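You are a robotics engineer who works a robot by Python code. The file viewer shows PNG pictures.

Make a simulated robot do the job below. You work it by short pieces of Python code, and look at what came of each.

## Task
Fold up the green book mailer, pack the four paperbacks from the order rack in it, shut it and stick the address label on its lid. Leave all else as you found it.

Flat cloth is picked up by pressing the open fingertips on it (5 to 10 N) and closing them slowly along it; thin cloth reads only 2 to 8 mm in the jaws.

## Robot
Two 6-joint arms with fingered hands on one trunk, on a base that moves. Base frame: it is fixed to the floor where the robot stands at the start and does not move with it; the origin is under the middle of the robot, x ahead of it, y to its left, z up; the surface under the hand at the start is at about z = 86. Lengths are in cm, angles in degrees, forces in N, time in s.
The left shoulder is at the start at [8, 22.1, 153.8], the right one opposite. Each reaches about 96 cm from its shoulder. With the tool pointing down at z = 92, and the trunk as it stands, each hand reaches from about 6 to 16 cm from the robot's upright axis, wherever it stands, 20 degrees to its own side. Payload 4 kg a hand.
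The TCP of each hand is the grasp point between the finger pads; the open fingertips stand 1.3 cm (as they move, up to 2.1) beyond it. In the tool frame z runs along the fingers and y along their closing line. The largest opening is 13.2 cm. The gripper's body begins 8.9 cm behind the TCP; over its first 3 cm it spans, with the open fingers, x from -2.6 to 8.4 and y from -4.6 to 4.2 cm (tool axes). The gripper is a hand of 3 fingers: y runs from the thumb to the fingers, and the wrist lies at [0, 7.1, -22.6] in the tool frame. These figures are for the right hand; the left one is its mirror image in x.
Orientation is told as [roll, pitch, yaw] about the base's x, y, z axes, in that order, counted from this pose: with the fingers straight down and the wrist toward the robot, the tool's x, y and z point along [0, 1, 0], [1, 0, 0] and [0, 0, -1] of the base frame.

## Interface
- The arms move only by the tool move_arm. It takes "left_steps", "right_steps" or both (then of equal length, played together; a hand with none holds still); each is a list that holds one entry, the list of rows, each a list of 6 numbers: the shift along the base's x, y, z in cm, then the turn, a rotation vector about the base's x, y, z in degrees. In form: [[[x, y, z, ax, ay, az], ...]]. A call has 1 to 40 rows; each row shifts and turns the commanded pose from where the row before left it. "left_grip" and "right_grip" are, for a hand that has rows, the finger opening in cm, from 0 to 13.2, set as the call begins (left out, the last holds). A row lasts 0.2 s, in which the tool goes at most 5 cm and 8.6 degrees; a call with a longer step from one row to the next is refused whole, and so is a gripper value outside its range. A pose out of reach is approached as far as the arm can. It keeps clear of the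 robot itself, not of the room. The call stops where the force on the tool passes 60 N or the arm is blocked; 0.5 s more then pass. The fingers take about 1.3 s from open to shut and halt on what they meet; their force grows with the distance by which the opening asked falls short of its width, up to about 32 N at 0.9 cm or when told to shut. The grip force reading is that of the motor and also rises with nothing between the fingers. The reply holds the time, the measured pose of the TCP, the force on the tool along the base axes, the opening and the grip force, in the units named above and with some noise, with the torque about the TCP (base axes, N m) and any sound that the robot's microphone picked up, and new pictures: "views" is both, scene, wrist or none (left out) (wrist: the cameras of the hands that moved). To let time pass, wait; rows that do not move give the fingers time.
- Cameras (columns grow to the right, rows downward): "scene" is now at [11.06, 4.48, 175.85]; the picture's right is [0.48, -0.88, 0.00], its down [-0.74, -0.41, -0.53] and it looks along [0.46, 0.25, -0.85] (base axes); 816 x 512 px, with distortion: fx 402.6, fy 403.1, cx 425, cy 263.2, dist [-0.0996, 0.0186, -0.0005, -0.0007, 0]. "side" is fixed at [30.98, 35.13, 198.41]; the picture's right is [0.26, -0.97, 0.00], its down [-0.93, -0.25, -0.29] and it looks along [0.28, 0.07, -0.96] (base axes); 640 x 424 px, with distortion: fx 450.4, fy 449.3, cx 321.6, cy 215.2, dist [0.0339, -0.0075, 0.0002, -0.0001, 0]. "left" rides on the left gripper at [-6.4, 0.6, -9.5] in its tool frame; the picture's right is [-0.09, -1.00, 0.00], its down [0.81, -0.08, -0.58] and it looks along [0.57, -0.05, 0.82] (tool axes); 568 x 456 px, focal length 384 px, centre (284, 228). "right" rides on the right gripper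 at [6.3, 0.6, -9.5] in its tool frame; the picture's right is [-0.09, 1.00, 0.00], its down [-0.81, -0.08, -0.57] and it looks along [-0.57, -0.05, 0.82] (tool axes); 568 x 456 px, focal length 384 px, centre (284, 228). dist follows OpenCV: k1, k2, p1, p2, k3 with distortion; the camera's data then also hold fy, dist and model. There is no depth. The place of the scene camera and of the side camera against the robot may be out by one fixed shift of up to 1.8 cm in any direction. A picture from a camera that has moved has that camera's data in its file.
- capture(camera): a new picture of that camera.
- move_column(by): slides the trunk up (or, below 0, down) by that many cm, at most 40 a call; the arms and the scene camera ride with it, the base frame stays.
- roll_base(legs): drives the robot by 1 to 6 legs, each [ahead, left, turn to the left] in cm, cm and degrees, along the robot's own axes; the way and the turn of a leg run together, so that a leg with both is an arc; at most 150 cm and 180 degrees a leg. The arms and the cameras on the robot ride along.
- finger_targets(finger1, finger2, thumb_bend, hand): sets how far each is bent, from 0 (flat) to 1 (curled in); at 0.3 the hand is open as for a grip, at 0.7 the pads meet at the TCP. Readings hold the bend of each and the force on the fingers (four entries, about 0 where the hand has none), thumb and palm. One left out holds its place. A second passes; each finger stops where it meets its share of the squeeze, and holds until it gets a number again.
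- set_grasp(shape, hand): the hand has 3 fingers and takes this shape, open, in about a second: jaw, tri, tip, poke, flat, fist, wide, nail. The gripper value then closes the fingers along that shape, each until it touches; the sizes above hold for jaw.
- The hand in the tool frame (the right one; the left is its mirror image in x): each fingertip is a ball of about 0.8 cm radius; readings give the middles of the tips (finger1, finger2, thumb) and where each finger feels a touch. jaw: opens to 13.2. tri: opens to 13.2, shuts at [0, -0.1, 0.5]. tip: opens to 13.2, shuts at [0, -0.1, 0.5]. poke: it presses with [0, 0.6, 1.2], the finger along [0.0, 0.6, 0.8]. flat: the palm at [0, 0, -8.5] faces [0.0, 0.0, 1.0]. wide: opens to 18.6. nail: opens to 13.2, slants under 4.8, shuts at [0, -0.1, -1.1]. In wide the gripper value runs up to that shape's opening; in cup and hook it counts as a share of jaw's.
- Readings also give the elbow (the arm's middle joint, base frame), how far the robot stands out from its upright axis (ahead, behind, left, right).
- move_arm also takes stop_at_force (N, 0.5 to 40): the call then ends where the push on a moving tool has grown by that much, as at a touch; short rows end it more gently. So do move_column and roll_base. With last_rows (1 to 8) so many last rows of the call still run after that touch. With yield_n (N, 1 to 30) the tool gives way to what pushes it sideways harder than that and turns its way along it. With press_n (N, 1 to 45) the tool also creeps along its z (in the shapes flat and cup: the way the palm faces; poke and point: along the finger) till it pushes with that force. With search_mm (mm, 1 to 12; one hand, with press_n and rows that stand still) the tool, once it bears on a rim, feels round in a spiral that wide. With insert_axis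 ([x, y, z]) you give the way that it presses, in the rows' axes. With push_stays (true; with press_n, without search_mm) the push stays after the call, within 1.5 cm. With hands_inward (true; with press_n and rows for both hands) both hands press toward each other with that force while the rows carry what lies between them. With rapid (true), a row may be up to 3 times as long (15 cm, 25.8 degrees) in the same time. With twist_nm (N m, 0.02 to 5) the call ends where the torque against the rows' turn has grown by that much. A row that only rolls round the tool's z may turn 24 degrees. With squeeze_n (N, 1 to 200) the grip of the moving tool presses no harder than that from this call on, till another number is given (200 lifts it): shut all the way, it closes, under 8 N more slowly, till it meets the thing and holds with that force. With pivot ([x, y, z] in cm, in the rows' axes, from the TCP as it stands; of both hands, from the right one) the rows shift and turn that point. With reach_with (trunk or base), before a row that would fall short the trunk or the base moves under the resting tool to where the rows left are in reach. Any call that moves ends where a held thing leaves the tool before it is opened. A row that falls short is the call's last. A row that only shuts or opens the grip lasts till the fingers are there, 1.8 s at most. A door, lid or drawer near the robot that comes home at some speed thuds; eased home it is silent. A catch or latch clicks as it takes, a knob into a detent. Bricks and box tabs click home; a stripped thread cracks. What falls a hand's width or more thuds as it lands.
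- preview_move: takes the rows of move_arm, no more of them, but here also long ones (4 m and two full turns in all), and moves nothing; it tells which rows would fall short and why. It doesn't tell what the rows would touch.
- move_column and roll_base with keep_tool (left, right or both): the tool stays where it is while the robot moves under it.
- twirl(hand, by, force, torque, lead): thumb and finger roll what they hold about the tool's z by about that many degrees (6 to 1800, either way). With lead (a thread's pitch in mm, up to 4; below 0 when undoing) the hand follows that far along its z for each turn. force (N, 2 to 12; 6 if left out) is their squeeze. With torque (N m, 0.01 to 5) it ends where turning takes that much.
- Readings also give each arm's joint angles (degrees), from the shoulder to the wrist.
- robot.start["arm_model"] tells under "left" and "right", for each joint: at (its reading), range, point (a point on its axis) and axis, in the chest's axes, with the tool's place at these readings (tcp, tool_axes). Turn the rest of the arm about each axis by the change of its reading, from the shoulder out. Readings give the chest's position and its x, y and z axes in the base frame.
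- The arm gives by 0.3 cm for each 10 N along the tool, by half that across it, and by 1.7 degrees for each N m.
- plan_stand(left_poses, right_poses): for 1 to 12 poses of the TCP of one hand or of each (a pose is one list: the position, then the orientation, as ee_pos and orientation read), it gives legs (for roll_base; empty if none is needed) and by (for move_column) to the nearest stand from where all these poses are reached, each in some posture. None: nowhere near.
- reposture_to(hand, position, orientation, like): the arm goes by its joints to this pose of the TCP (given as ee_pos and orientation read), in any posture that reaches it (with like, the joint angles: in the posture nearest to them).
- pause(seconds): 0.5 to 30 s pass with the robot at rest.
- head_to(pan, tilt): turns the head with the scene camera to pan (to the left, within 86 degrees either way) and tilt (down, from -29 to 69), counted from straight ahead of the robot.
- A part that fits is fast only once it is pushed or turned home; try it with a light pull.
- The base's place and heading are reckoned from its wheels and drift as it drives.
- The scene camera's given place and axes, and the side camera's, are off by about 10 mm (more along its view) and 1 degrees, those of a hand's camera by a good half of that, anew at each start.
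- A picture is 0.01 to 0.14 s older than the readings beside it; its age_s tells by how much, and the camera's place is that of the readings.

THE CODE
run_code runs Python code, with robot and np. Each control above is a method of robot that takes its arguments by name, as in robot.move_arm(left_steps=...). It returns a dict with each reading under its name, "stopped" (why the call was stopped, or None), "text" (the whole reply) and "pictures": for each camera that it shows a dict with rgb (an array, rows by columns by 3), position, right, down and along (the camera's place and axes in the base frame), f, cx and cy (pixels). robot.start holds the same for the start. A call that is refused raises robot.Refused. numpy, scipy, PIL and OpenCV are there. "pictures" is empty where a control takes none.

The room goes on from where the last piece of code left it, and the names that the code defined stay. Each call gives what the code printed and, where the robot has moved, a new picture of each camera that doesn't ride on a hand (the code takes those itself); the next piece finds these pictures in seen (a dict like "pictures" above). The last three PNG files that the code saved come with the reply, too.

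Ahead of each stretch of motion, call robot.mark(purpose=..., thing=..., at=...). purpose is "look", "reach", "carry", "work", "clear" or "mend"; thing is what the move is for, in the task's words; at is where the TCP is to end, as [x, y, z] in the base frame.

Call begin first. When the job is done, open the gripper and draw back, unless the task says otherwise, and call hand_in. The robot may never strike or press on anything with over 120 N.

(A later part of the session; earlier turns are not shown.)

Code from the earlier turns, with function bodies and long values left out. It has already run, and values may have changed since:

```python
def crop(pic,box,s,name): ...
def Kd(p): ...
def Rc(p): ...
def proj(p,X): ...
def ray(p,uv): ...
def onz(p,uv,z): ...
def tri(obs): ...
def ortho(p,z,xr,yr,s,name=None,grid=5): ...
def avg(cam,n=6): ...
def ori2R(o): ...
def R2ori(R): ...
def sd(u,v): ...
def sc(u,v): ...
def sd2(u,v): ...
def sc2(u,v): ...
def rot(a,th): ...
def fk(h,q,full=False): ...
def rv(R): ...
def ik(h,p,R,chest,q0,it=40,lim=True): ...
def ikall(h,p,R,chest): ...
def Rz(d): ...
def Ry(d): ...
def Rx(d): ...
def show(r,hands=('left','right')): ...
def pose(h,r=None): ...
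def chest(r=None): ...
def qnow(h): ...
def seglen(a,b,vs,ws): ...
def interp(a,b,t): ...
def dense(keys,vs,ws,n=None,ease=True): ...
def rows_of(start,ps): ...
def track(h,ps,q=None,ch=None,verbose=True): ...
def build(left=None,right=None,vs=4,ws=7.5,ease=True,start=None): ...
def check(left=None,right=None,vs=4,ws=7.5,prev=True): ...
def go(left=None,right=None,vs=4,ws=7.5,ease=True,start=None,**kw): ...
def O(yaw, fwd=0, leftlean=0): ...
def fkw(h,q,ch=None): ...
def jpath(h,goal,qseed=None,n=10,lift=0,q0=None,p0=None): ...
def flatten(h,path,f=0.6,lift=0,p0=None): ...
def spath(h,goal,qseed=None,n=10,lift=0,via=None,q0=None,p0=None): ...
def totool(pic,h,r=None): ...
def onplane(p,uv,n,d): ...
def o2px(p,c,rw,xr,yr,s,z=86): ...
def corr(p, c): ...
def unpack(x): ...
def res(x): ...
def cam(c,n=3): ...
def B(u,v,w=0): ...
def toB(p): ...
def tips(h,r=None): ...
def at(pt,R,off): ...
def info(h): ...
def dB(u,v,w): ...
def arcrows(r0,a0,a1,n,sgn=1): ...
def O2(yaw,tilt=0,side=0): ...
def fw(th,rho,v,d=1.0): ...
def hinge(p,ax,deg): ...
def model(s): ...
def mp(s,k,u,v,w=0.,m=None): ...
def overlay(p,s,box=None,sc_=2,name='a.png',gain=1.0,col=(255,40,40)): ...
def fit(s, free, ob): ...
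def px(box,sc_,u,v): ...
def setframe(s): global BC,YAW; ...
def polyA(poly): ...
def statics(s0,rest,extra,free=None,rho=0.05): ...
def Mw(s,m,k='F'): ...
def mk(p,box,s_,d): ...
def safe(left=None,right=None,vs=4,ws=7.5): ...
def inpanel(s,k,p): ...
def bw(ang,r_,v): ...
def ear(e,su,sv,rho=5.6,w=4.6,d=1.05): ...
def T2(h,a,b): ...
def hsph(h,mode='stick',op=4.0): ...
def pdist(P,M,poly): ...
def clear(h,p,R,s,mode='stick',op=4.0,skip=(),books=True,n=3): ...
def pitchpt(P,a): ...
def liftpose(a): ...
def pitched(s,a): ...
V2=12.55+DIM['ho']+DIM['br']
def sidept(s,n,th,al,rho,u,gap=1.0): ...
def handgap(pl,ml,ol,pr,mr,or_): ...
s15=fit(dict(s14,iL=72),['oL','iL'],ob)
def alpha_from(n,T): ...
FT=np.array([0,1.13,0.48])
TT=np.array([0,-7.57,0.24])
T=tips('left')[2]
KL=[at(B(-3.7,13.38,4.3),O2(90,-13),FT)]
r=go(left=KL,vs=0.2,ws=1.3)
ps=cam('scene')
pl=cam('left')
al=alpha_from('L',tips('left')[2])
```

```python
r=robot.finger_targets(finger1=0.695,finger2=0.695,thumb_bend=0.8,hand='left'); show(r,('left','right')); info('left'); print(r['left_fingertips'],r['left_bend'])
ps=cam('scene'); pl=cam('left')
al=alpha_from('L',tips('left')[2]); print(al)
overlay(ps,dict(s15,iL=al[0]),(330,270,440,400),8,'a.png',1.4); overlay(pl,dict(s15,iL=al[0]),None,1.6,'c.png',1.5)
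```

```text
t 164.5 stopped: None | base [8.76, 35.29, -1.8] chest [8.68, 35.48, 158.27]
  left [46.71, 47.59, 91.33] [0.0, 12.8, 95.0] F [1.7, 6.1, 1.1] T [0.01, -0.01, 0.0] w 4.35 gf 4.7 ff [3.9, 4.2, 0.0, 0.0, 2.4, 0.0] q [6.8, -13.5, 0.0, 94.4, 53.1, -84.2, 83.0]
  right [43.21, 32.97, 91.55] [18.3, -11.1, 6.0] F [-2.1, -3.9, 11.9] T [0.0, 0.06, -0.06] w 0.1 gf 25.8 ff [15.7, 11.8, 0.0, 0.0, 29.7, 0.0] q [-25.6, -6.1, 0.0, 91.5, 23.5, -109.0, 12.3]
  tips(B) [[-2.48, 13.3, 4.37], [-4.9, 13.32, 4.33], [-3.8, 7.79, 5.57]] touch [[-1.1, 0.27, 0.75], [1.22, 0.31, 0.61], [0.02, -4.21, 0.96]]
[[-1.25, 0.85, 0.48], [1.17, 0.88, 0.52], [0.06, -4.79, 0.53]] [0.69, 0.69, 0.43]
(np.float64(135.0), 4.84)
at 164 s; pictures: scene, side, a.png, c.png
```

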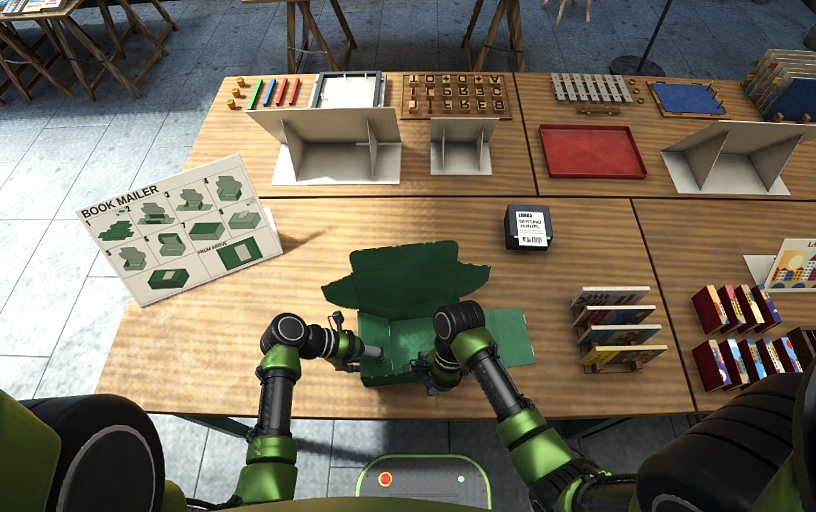

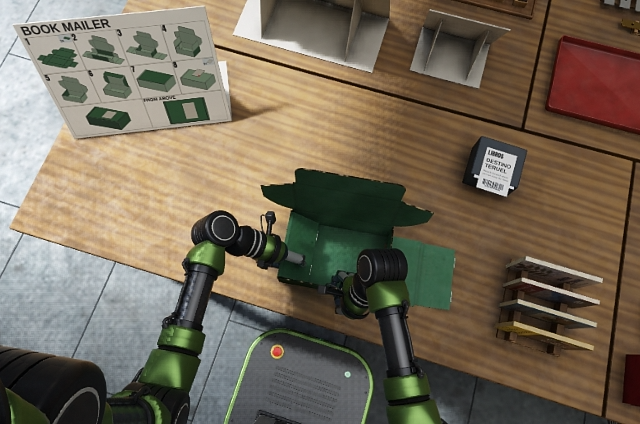

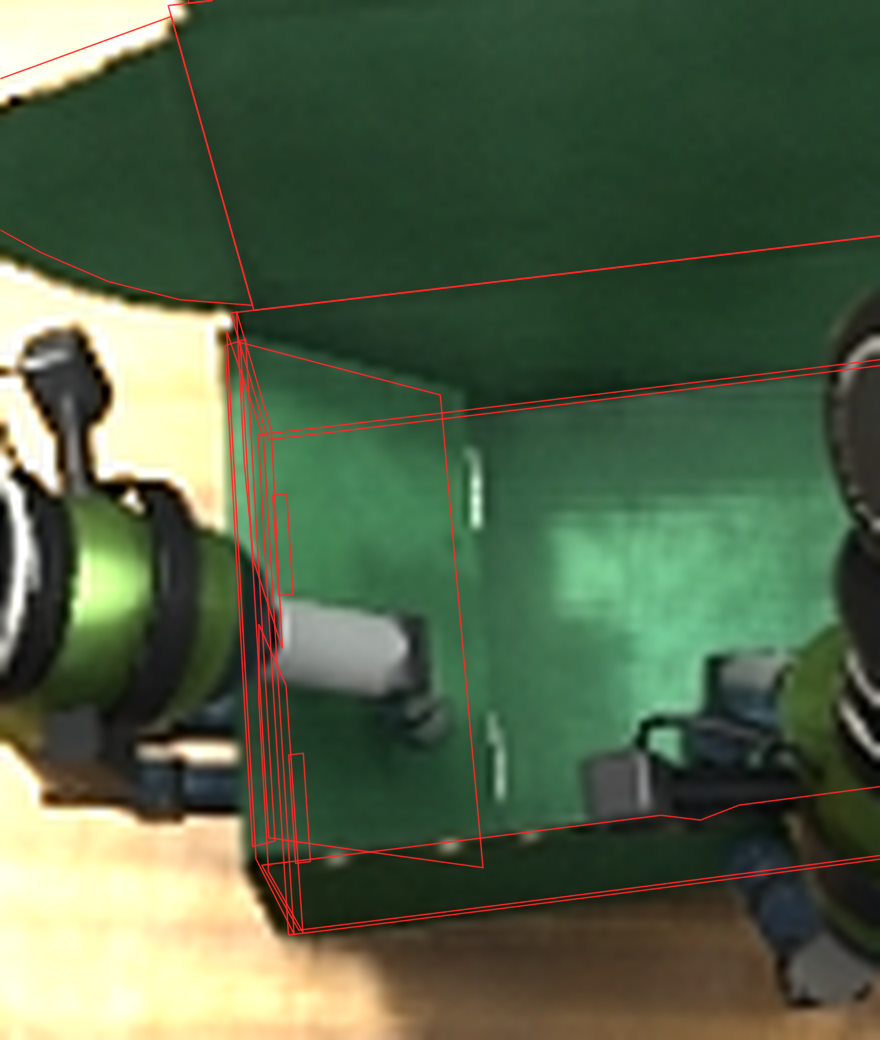

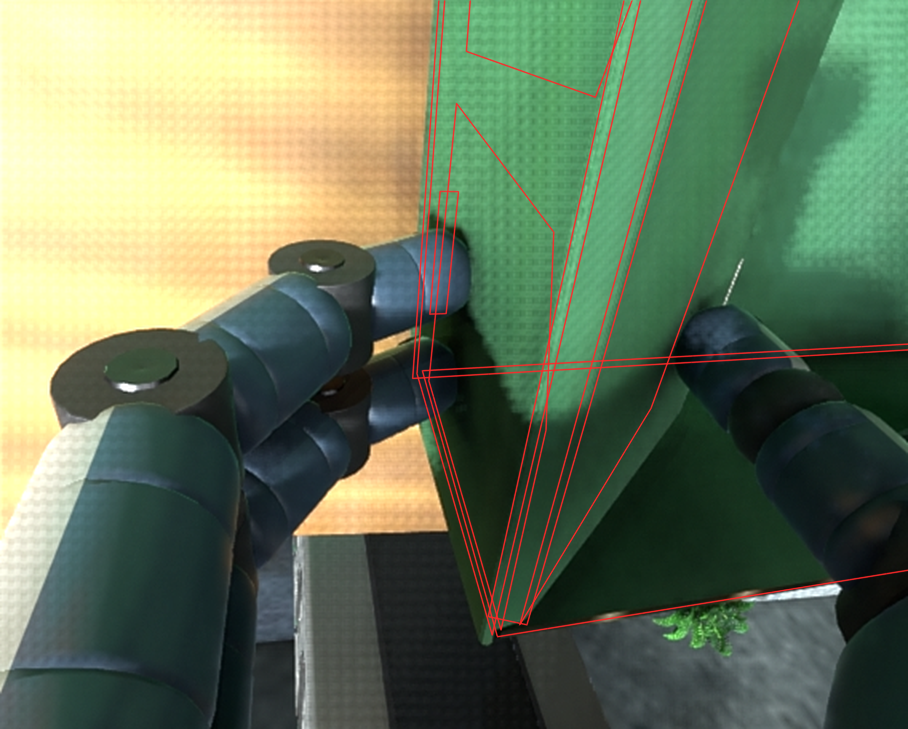

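```python
FT=np.array([0,0.86,0.5]); Fp=toB(tips('left')[:2].mean(0))
KL=[at(B(Fp[0],Fp[1]+0.03,Fp[2]-0.15),O2(90,-3),FT)]
safe(left=KL,vs=0.5,ws=3)
r=go(left=KL,vs=0.5,ws=3); info('left'); print(r['left_fingertips'],r['left_bend'])
for i in range(2):
    r=robot.finger_targets(finger1=0.695,finger2=0.695,thumb_bend=0.8,hand='left'); show(r,('left',)); info('left'); print(r['left_fingertips'],r['left_bend'])
    if r['left_finger forces'][4]>8: break
ps=cam('scene'); pl=cam('left')
al=alpha_from('L',tips('left')[2]); print(al)
overlay(ps,dict(s15,iL=al[0]),(330,270,440,400),8,'a.png',1.4); overlay(pl,dict(s15,iL=al[0]),None,1.6,'c.png',1.5)
```

```text
left n 5 maxerr 0.01 bad [] min [ -0. -13.  94.  43. -84.  84.] max [  6. -13.  96.  52. -80.  91.] end [ -0. -13.  96.  43. -80.  91.] step 3.0
t 165.9 stopped: None | base [8.76, 35.29, -1.8] chest [8.63, 35.45, 158.28]
  left [46.61, 47.47, 91.13] [-0.3, 3.2, 95.0] F [1.4, 6.2, 2.7] T [-0.05, -0.01, 0.03] w 4.1 gf 4.7 ff [2.8, 3.4, 0.0, 0.0, 2.4, 0.0] q [-0.5, -13.8, 0.0, 97.4, 43.5, -79.8, 91.1]
  > left joints allow a turn about the tool's z of: [60.0, -60.0]
  tips(B) [[-2.59, 13.29, 4.31], [-5.01, 13.32, 4.26], [-3.81, 7.88, 4.54]] touch [[-1.14, 0.28, 0.56], [1.13, 0.3, 0.49], [0.01, -4.03, 1.04]]
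[[-1.25, 0.85, 0.48], [1.17, 0.88, 0.52], [-0.03, -4.57, 0.55]] [0.7, 0.7, 0.44]
t 167.0 stopped: None | base [8.76, 35.28, -1.8] chest [8.9, 35.23, 158.34]
  left [46.63, 47.38, 90.92] [-0.1, 3.1, 95.0] F [0.6, 0.7, 0.9] T [-0.05, 0.0, -0.01] w 3.24 gf 4.0 ff [2.1, 2.2, 0.1, 0.0, 3.0, 0.0] q [-0.8, -13.7, 0.0, 97.0, 43.4, -79.5, 91.2]
  tips(B) [[-2.68, 13.36, 3.98], [-5.07, 13.49, 4.09], [-3.86, 8.78, 4.35]] touch [[-1.11, 0.42, 0.43], [1.24, 0.4, 0.59], [0.02, -2.9, 0.76]]
[[-1.15, 1.02, 0.59], [1.24, 1.14, 0.47], [0.03, -3.58, 0.46]] [0.69, 0.69, 0.55]
t 168.0 stopped: None | base [8.76, 35.29, -1.8] chest [8.89, 35.27, 158.34]
  left [46.65, 47.41, 90.97] [-0.1, 3.0, 94.9] F [-0.7, 2.5, 0.2] T [-0.01, 0.01, 0.03] w 2.26 gf 4.5 ff [2.8, 3.4, 0.1, 0.0, 3.3, 0.1] q [-0.8, -13.7, 0.0, 97.1, 43.3, -79.6, 91.2]
  tips(B) [[-2.62, 13.36, 4.11], [-4.96, 13.38, 4.02], [-3.86, 9.81, 4.23]] touch [[-1.14, 0.31, 0.65], [1.19, 0.48, 0.58], [0.01, -1.91, 0.77]]
[[-1.18, 0.99, 0.51], [1.16, 1.0, 0.6], [0.05, -2.57, 0.58]] [0.69, 0.69, 0.62]
(np.float64(165.0), 4.31)
at 168 s; pictures: scene, side, a.png, c.png
```

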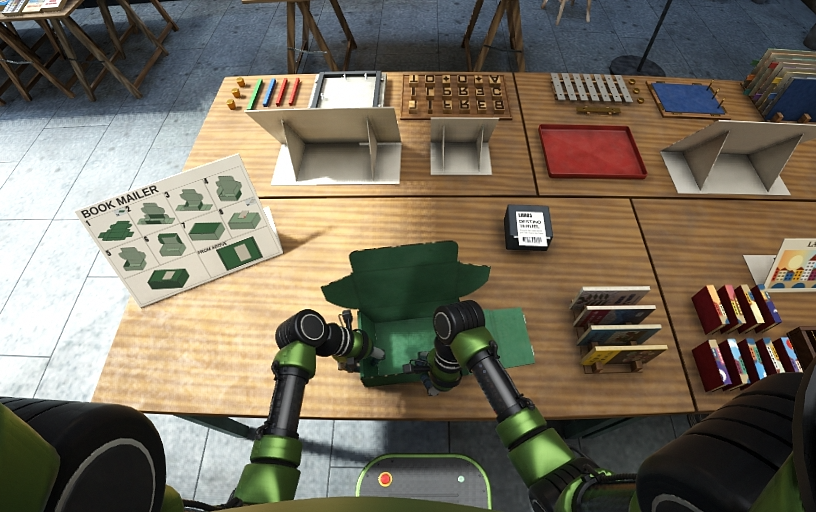

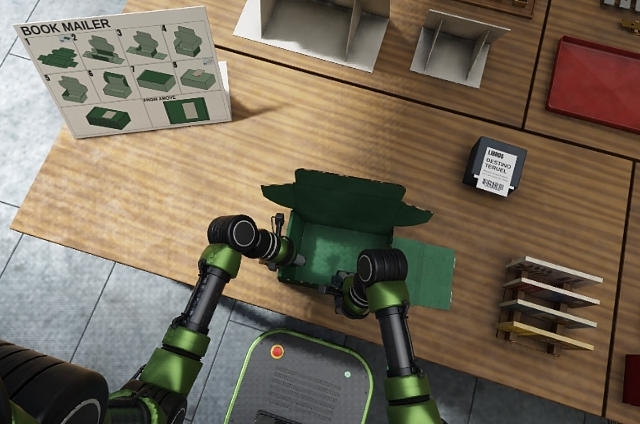

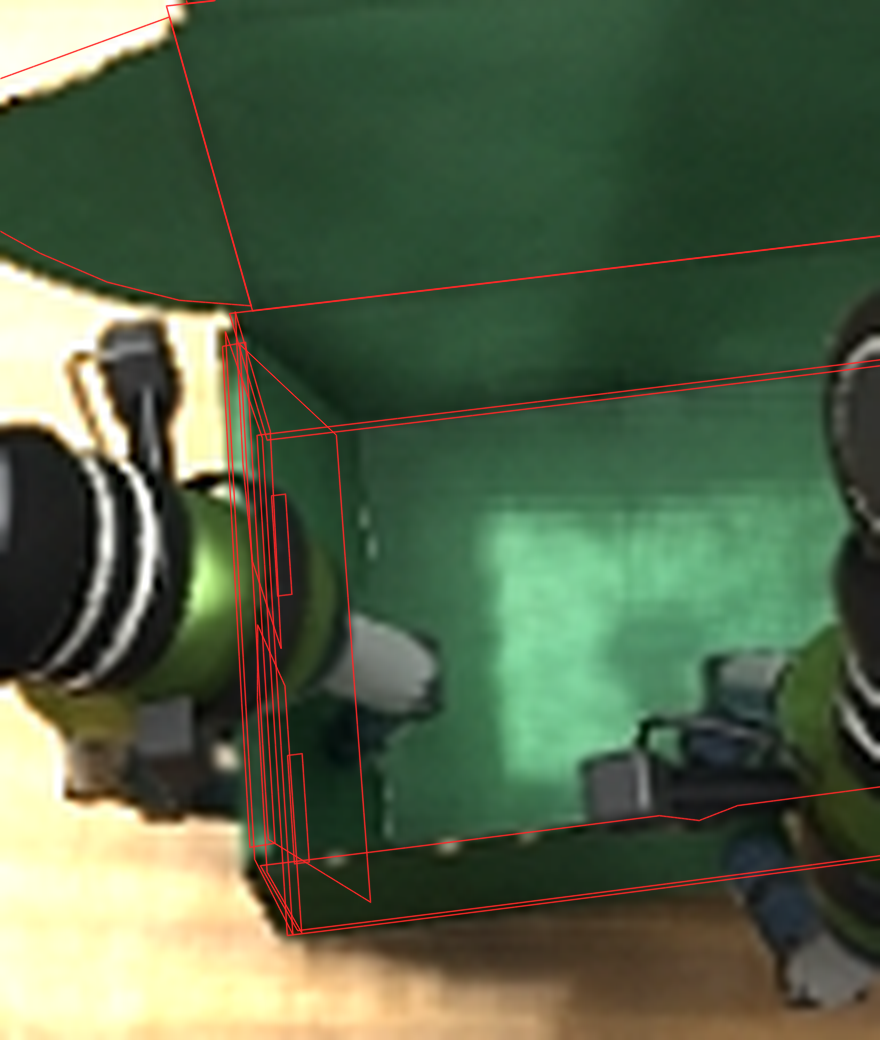

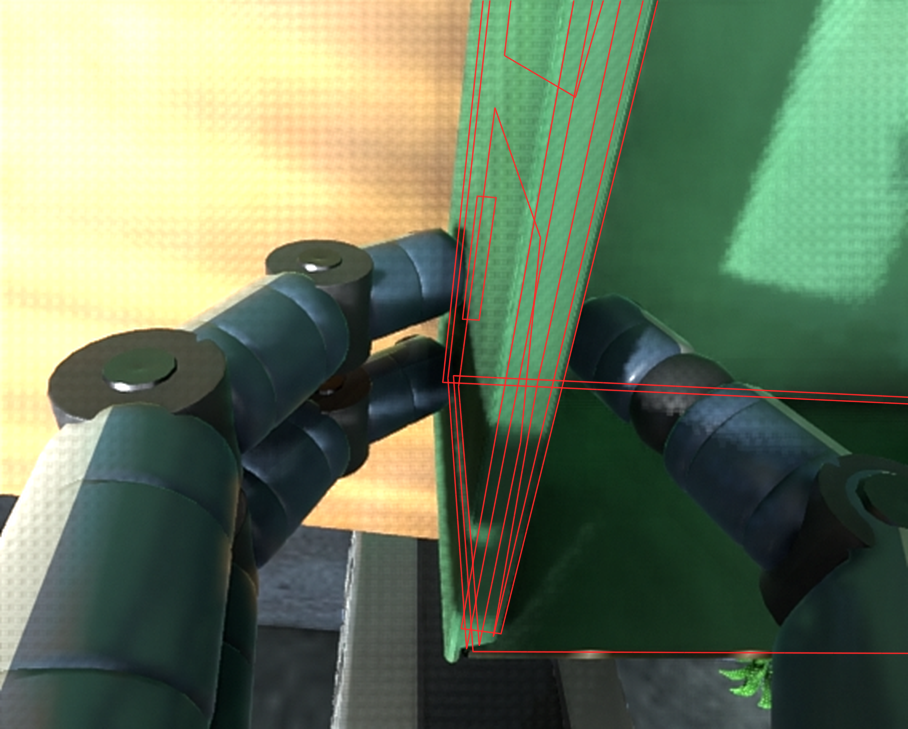

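```python
for i in range(2):
    r=robot.finger_targets(finger1=0.695,finger2=0.695,thumb_bend=0.8,hand='left'); show(r,('left',)); info('left'); print(r['left_fingertips'],r['left_bend'])
    if r['left_finger forces'][4]>12 or 'click' in r['text']: break
ps=cam('scene'); pl=cam('left')
al=alpha_from('L',tips('left')[2]); print(al)
overlay(ps,None,(330,270,440,400),8,'a.png',1.6); overlay(pl,None,None,1.6,'c.png',1.5)
```

```text
t 169.1 stopped: None | base [8.76, 35.29, -1.8] chest [8.87, 35.19, 158.35]
  left [46.62, 47.35, 91.02] [-0.3, 3.0, 95.0] F [-0.1, -0.7, 0.4] T [-0.03, -0.01, 0.01] w 2.0 gf 11.8 ff [5.8, 6.0, 0.0, 0.0, 12.2, 0.0] q [-0.8, -13.7, 0.0, 97.1, 43.5, -79.5, 91.2]
  tips(B) [[-2.69, 13.47, 4.04], [-5.07, 13.48, 4.1], [-3.84, 10.1, 4.24]] touch [[-1.15, 0.61, 0.7], [1.17, 0.51, 0.66], [-0.03, -1.59, 0.78]]
[[-1.15, 1.16, 0.63], [1.23, 1.16, 0.55], [0.0, -2.22, 0.6]] [0.67, 0.67, 0.65]
(np.float64(169.0), 4.14)
at 169 s; pictures: scene, side, a.png, c.png
```

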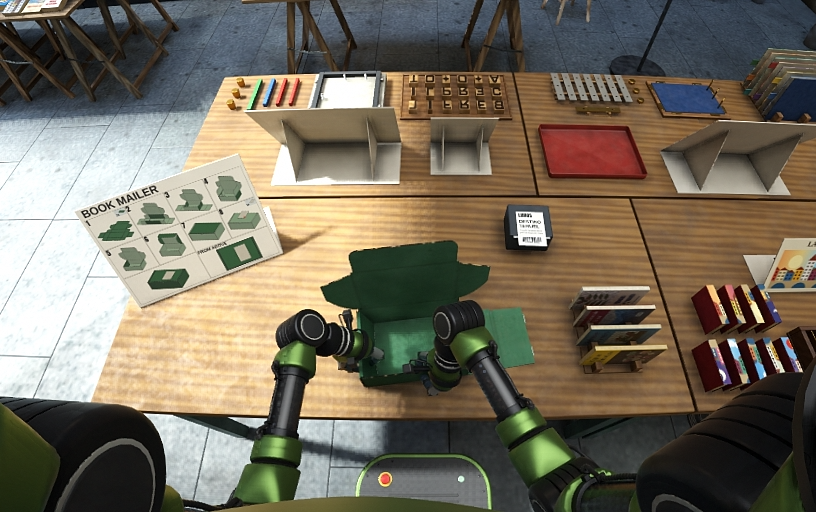

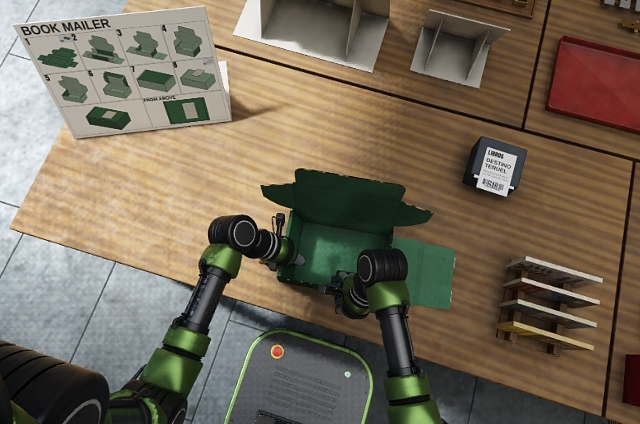

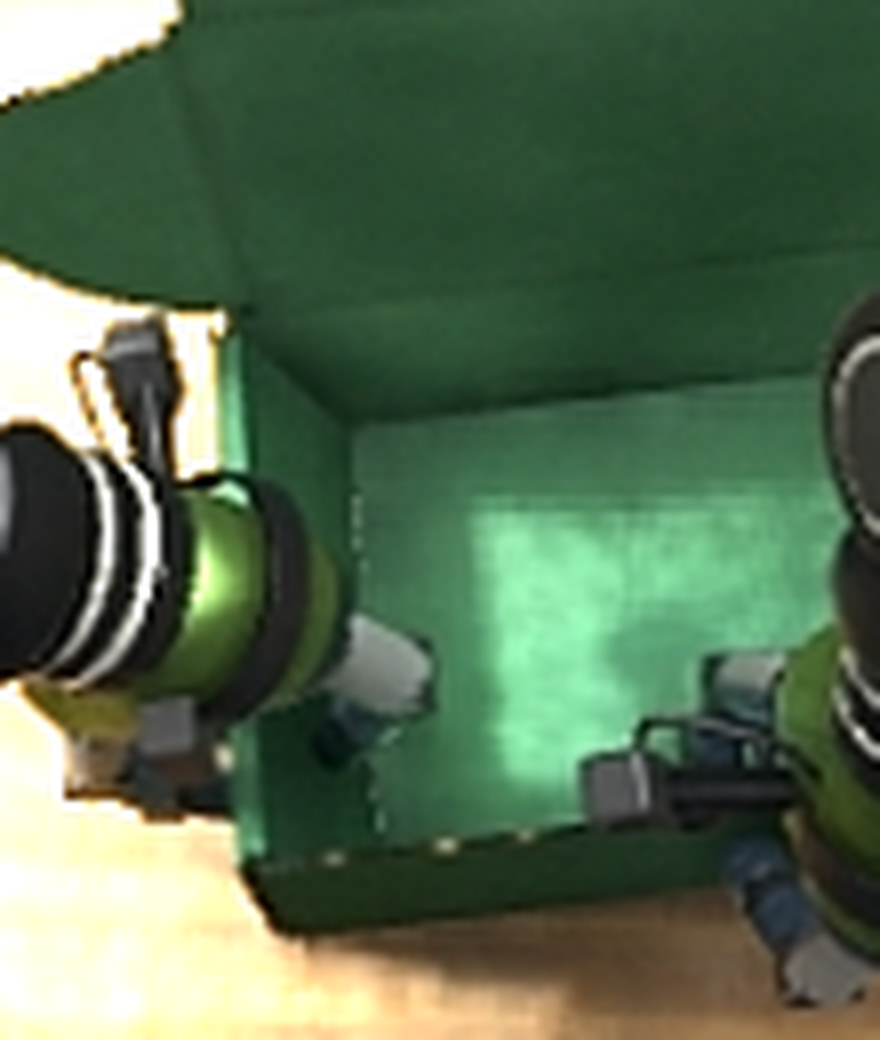

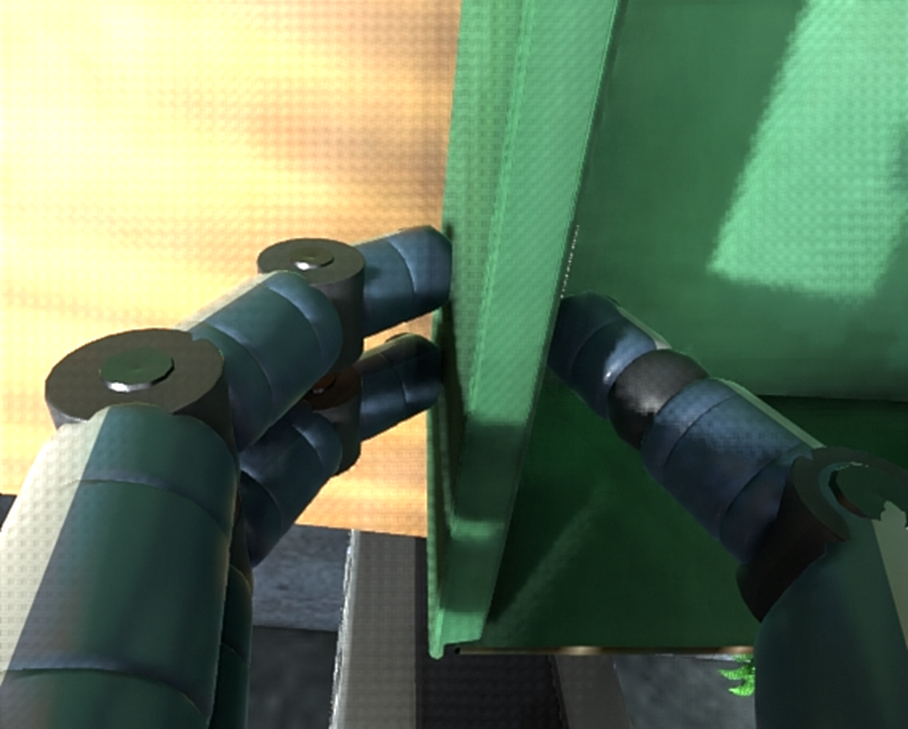

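```python
r=robot.finger_targets(finger1=0.71,finger2=0.71,thumb_bend=0.85,hand='left'); show(r,('left','right')); info('left'); print(r['left_fingertips'],r['left_bend'])
ps=cam('scene'); pl=cam('left')
al=alpha_from('L',tips('left')[2]); print(al)
overlay(ps,None,(330,270,440,400),8,'a.png',1.6); overlay(pl,None,None,1.6,'c.png',1.5)
```

```text
t 170.0 stopped: None | base [8.76, 35.29, -1.8] chest [8.87, 35.19, 158.35]
  left [46.62, 47.33, 91.01] [-0.2, 3.2, 95.0] F [-0.1, -0.9, 0.4] T [-0.02, -0.03, 0.0] w 1.96 gf 18.0 ff [8.4, 8.3, 0.0, 0.1, 17.7, 0.0] q [-0.8, -13.7, 0.0, 97.1, 43.5, -79.5, 91.2]
  right [43.23, 32.97, 91.55] [18.4, -11.1, 6.0] F [-2.2, -0.4, 12.0] T [0.0, 0.08, -0.04] w 0.1 gf 25.5 ff [16.5, 11.4, 0.0, 0.0, 29.4, 0.0] q [-25.7, -6.0, 0.0, 91.4, 23.6, -108.9, 12.4]
  tips(B) [[-2.69, 13.45, 4.02], [-5.06, 13.37, 4.04], [-3.82, 10.1, 4.19]] touch [[-1.07, 0.57, 0.58], [1.2, 0.57, 0.58], [-0.03, -1.49, 0.83]]
[[-1.15, 1.16, 0.63], [1.22, 1.08, 0.61], [-0.02, -2.2, 0.64]] [0.68, 0.68, 0.65]
(np.float64(169.0), 4.18)
at 170 s; pictures: scene, side, a.png, c.png
```

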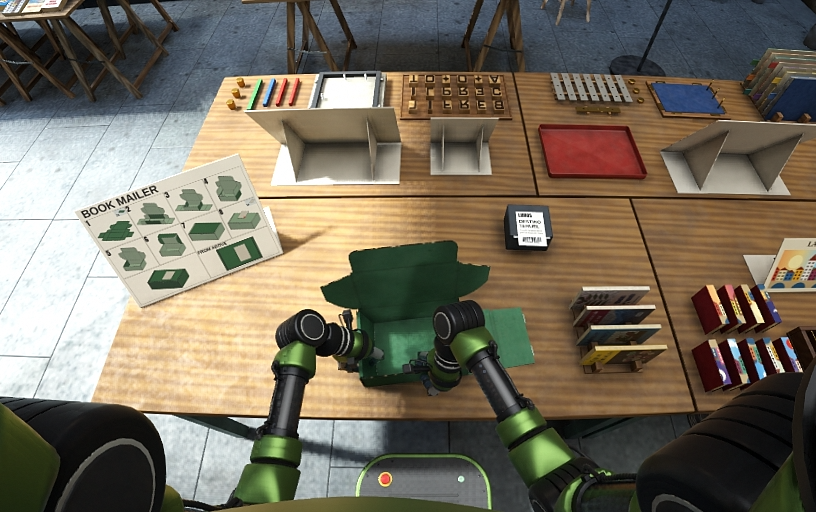

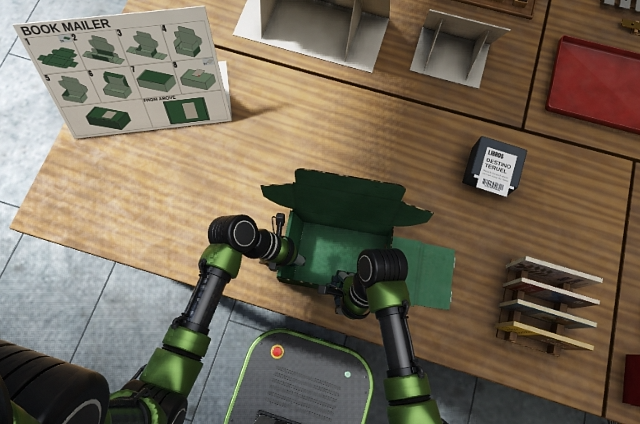

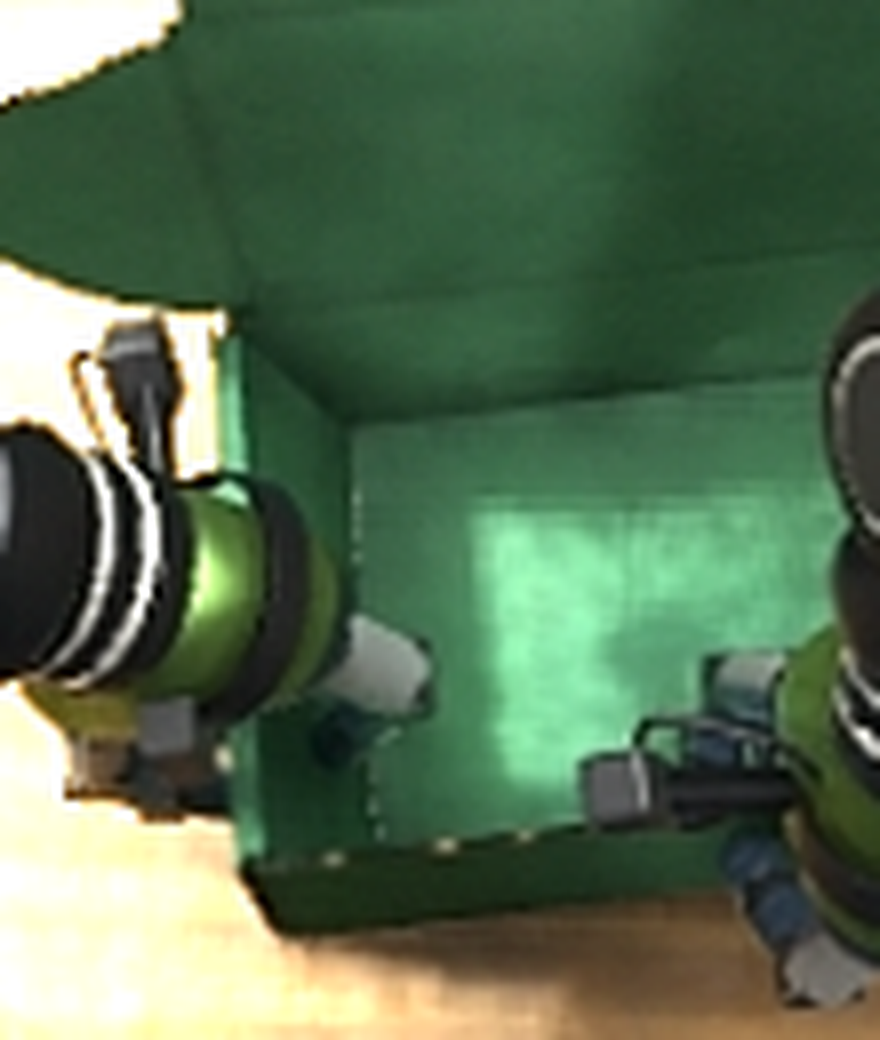

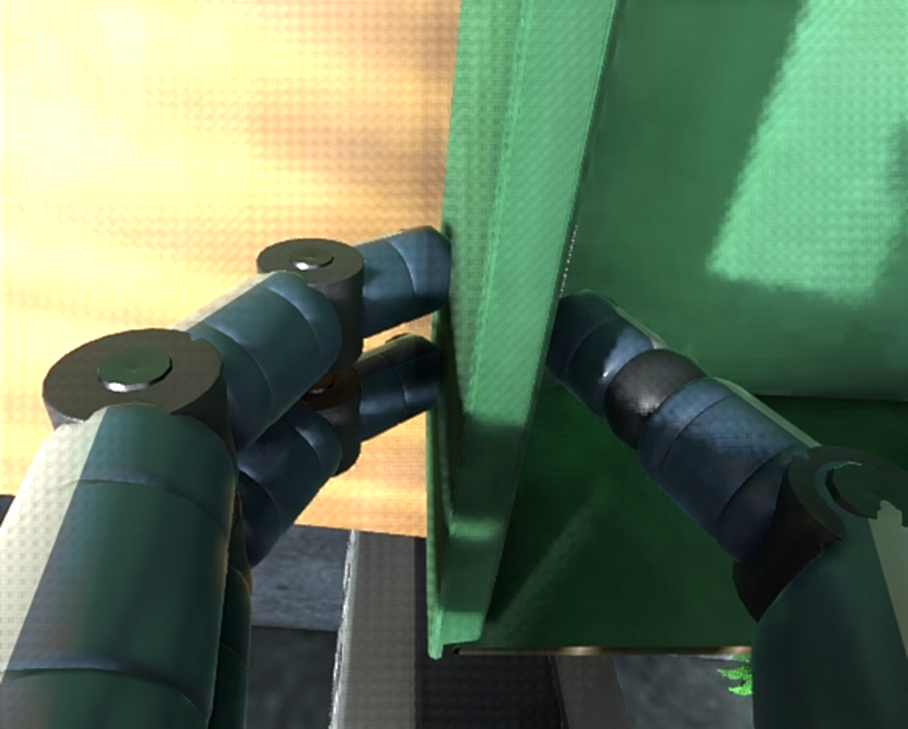

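```python
pl=cam('left',5); pr=cam('right',5); ps=cam('scene',6); pd=cam('side',6)
s16=dict(s15,oL=88.5,iL=163,dL=0)
def gam(p,g=0.6,k=1.3):
    q=dict(p); q['rgb']=np.clip(255*k*(p['rgb']/255.)**g,0,255).astype(np.uint8); return q
overlay(gam(pl),None,(240,300,380,440),8,'a.png'); overlay(gam(pl),s16,(240,300,380,440),8,'b.png'); overlay(gam(pd),s16,(260,195,330,295),10,'c.png')
```

```text
at 170 s; pictures: a.png, b.png, c.png
```

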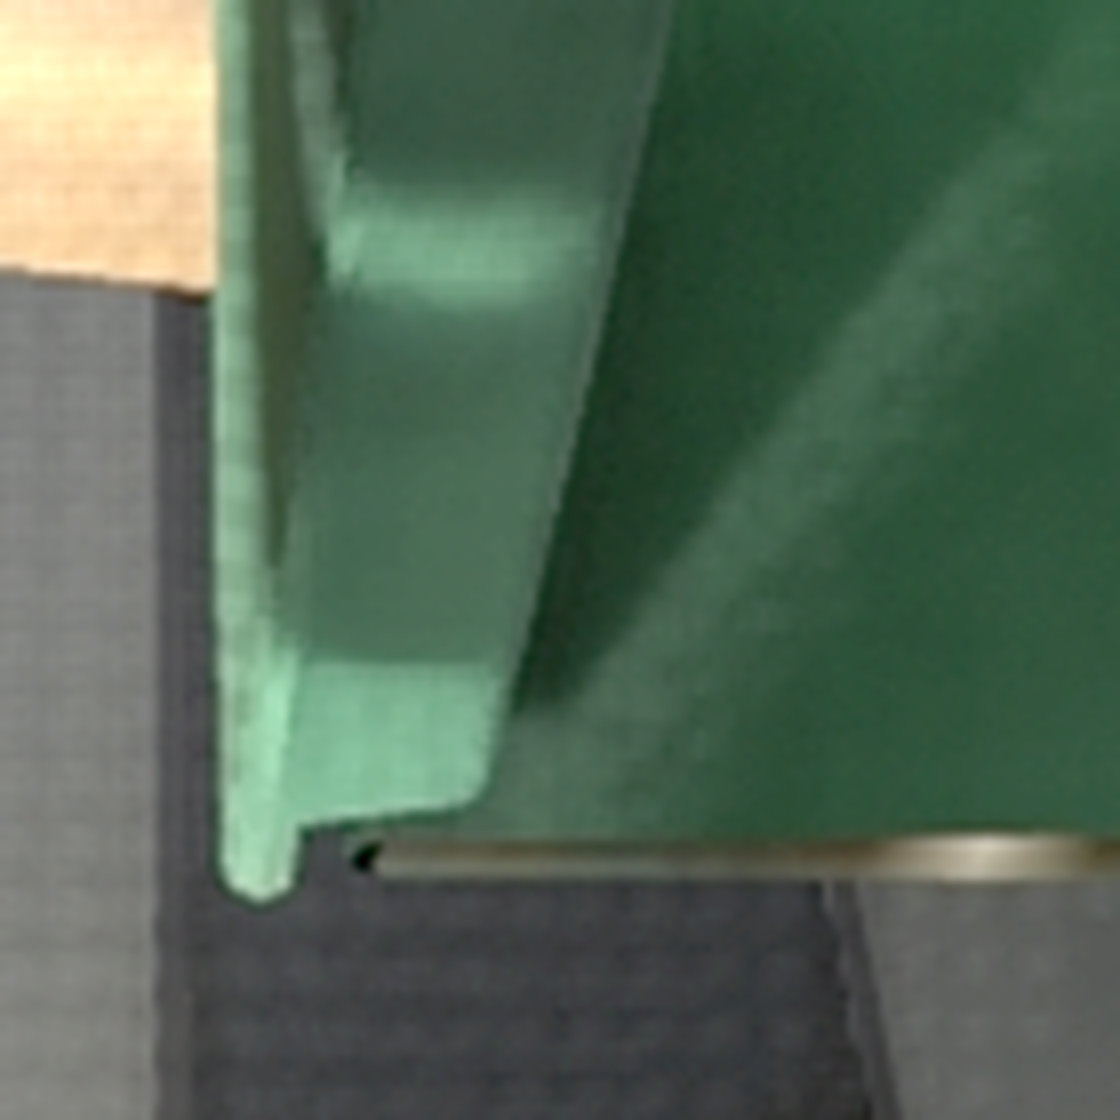

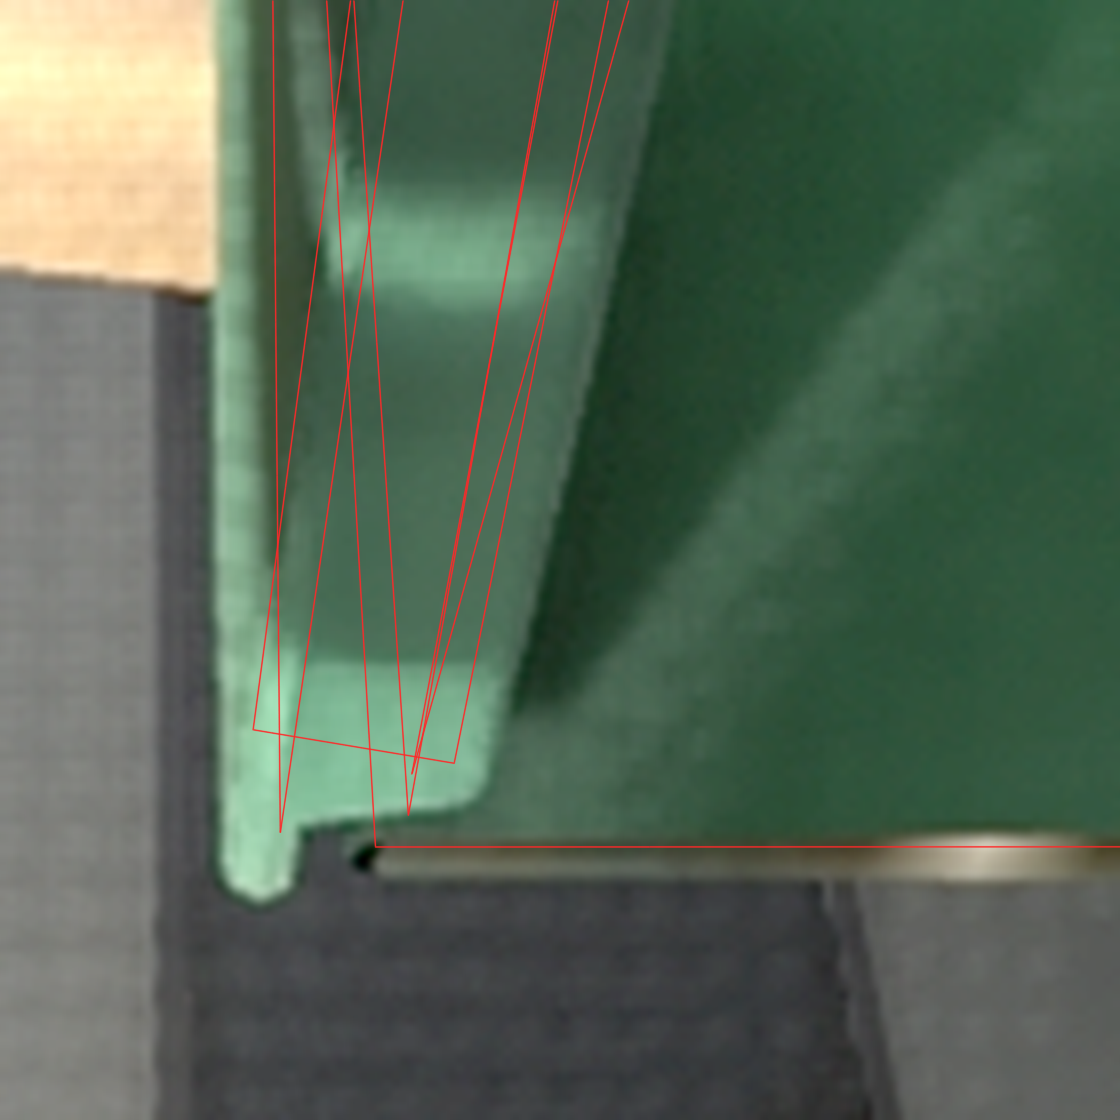

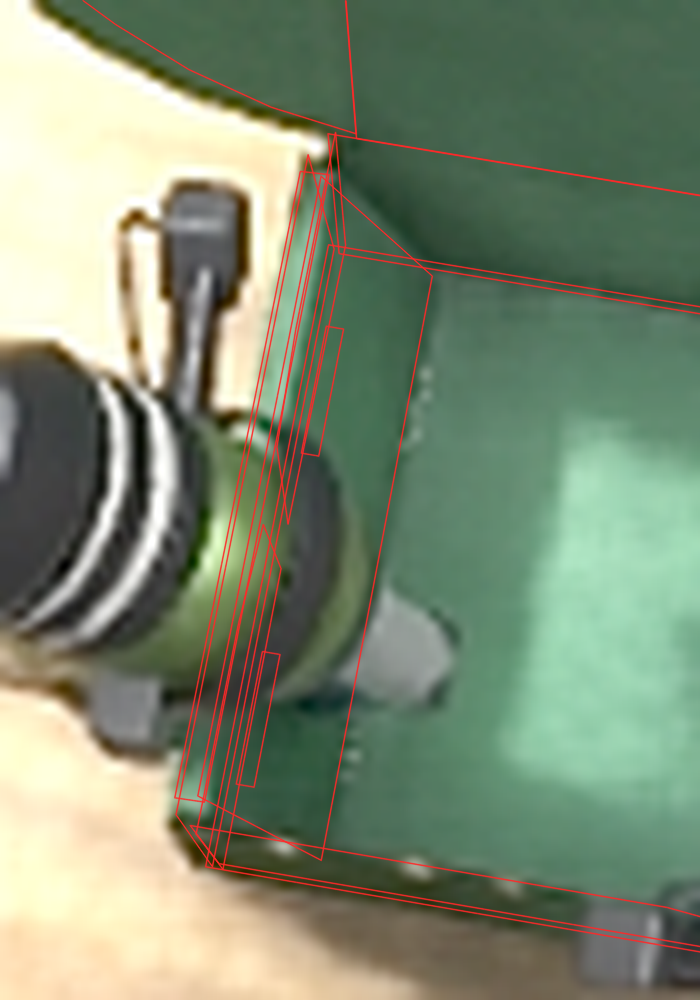

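```python
p0,R0_=pose('left'); c=toB(p0+R0_@np.array([0,0,0.55])); print(c)
KL=[at(B(c[0],11.95,c[2]+0.05),O2(90,-5),[0,0,0.55]),at(B(c[0],12.1,c[2]+0.3),O2(90,-15),[0,0,0.55])]
safe(left=KL,vs=0.4,ws=2.5)
r=go(left=KL,vs=0.4,ws=2.5,left_grip=0,squeeze_n=30); info('left'); print(r['left_fingertips'],r['left_bend']); show(r,('right',))
ps=cam('scene'); pl=cam('left'); pd=cam('side')
overlay(gam(ps),None,(330,270,440,400),8,'a.png'); overlay(gam(pl),None,None,1.6,'b.png'); overlay(gam(pd),s16,(260,195,330,295),10,'c.png')
```

```text
[-3.84 12.3   4.16]
left n 6 maxerr 0.02 bad [] min [  0. -13.  93.  45. -85.  81.] max [  9. -13.  96.  55. -80.  90.] end [  9. -13.  93.  55. -85.  81.] step 2.0
t 171.8 stopped: None | base [8.76, 35.29, -1.8] chest [8.91, 35.27, 158.35]
  left [46.64, 47.36, 90.96] [0.0, 14.3, 95.1] F [0.9, 6.4, 0.2] T [0.23, -0.05, 0.01] w 0.72 gf 29.9 ff [16.5, 15.3, 0.1, 0.0, 26.2, 0.0] q [7.7, -13.3, 0.0, 93.4, 54.7, -84.4, 81.8]
  > left joints allow a turn about the tool's z of: [60.0, -70.0]
  tips(B) [[-2.59, 13.05, 4.07], [-5.04, 13.16, 3.98], [-3.83, 11.16, 4.67]] touch [[-1.1, 0.29, 0.58], [1.17, 0.44, 0.61], [-0.05, -0.65, 0.21]]
[[-1.23, 0.82, 0.4], [1.22, 0.95, 0.46], [0.01, -1.16, 0.29]] [0.7, 0.7, 0.67]
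t 171.8 stopped: None | base [8.76, 35.29, -1.8] chest [8.91, 35.27, 158.35]
  right [43.15, 33.03, 91.57] [18.2, -11.1, 5.8] F [-2.0, -3.6, 12.6] T [-0.01, 0.03, -0.1] w 0.1 gf 26.4 ff [16.5, 11.3, 0.0, 0.0, 29.8, 0.0] q [-25.6, -6.2, 0.0, 91.5, 23.5, -109.0, 12.4]
  > left joints allow a turn about the tool's z of: [60.0, -70.0]
at 172 s; pictures: scene, side, a.png, b.png, c.png
```

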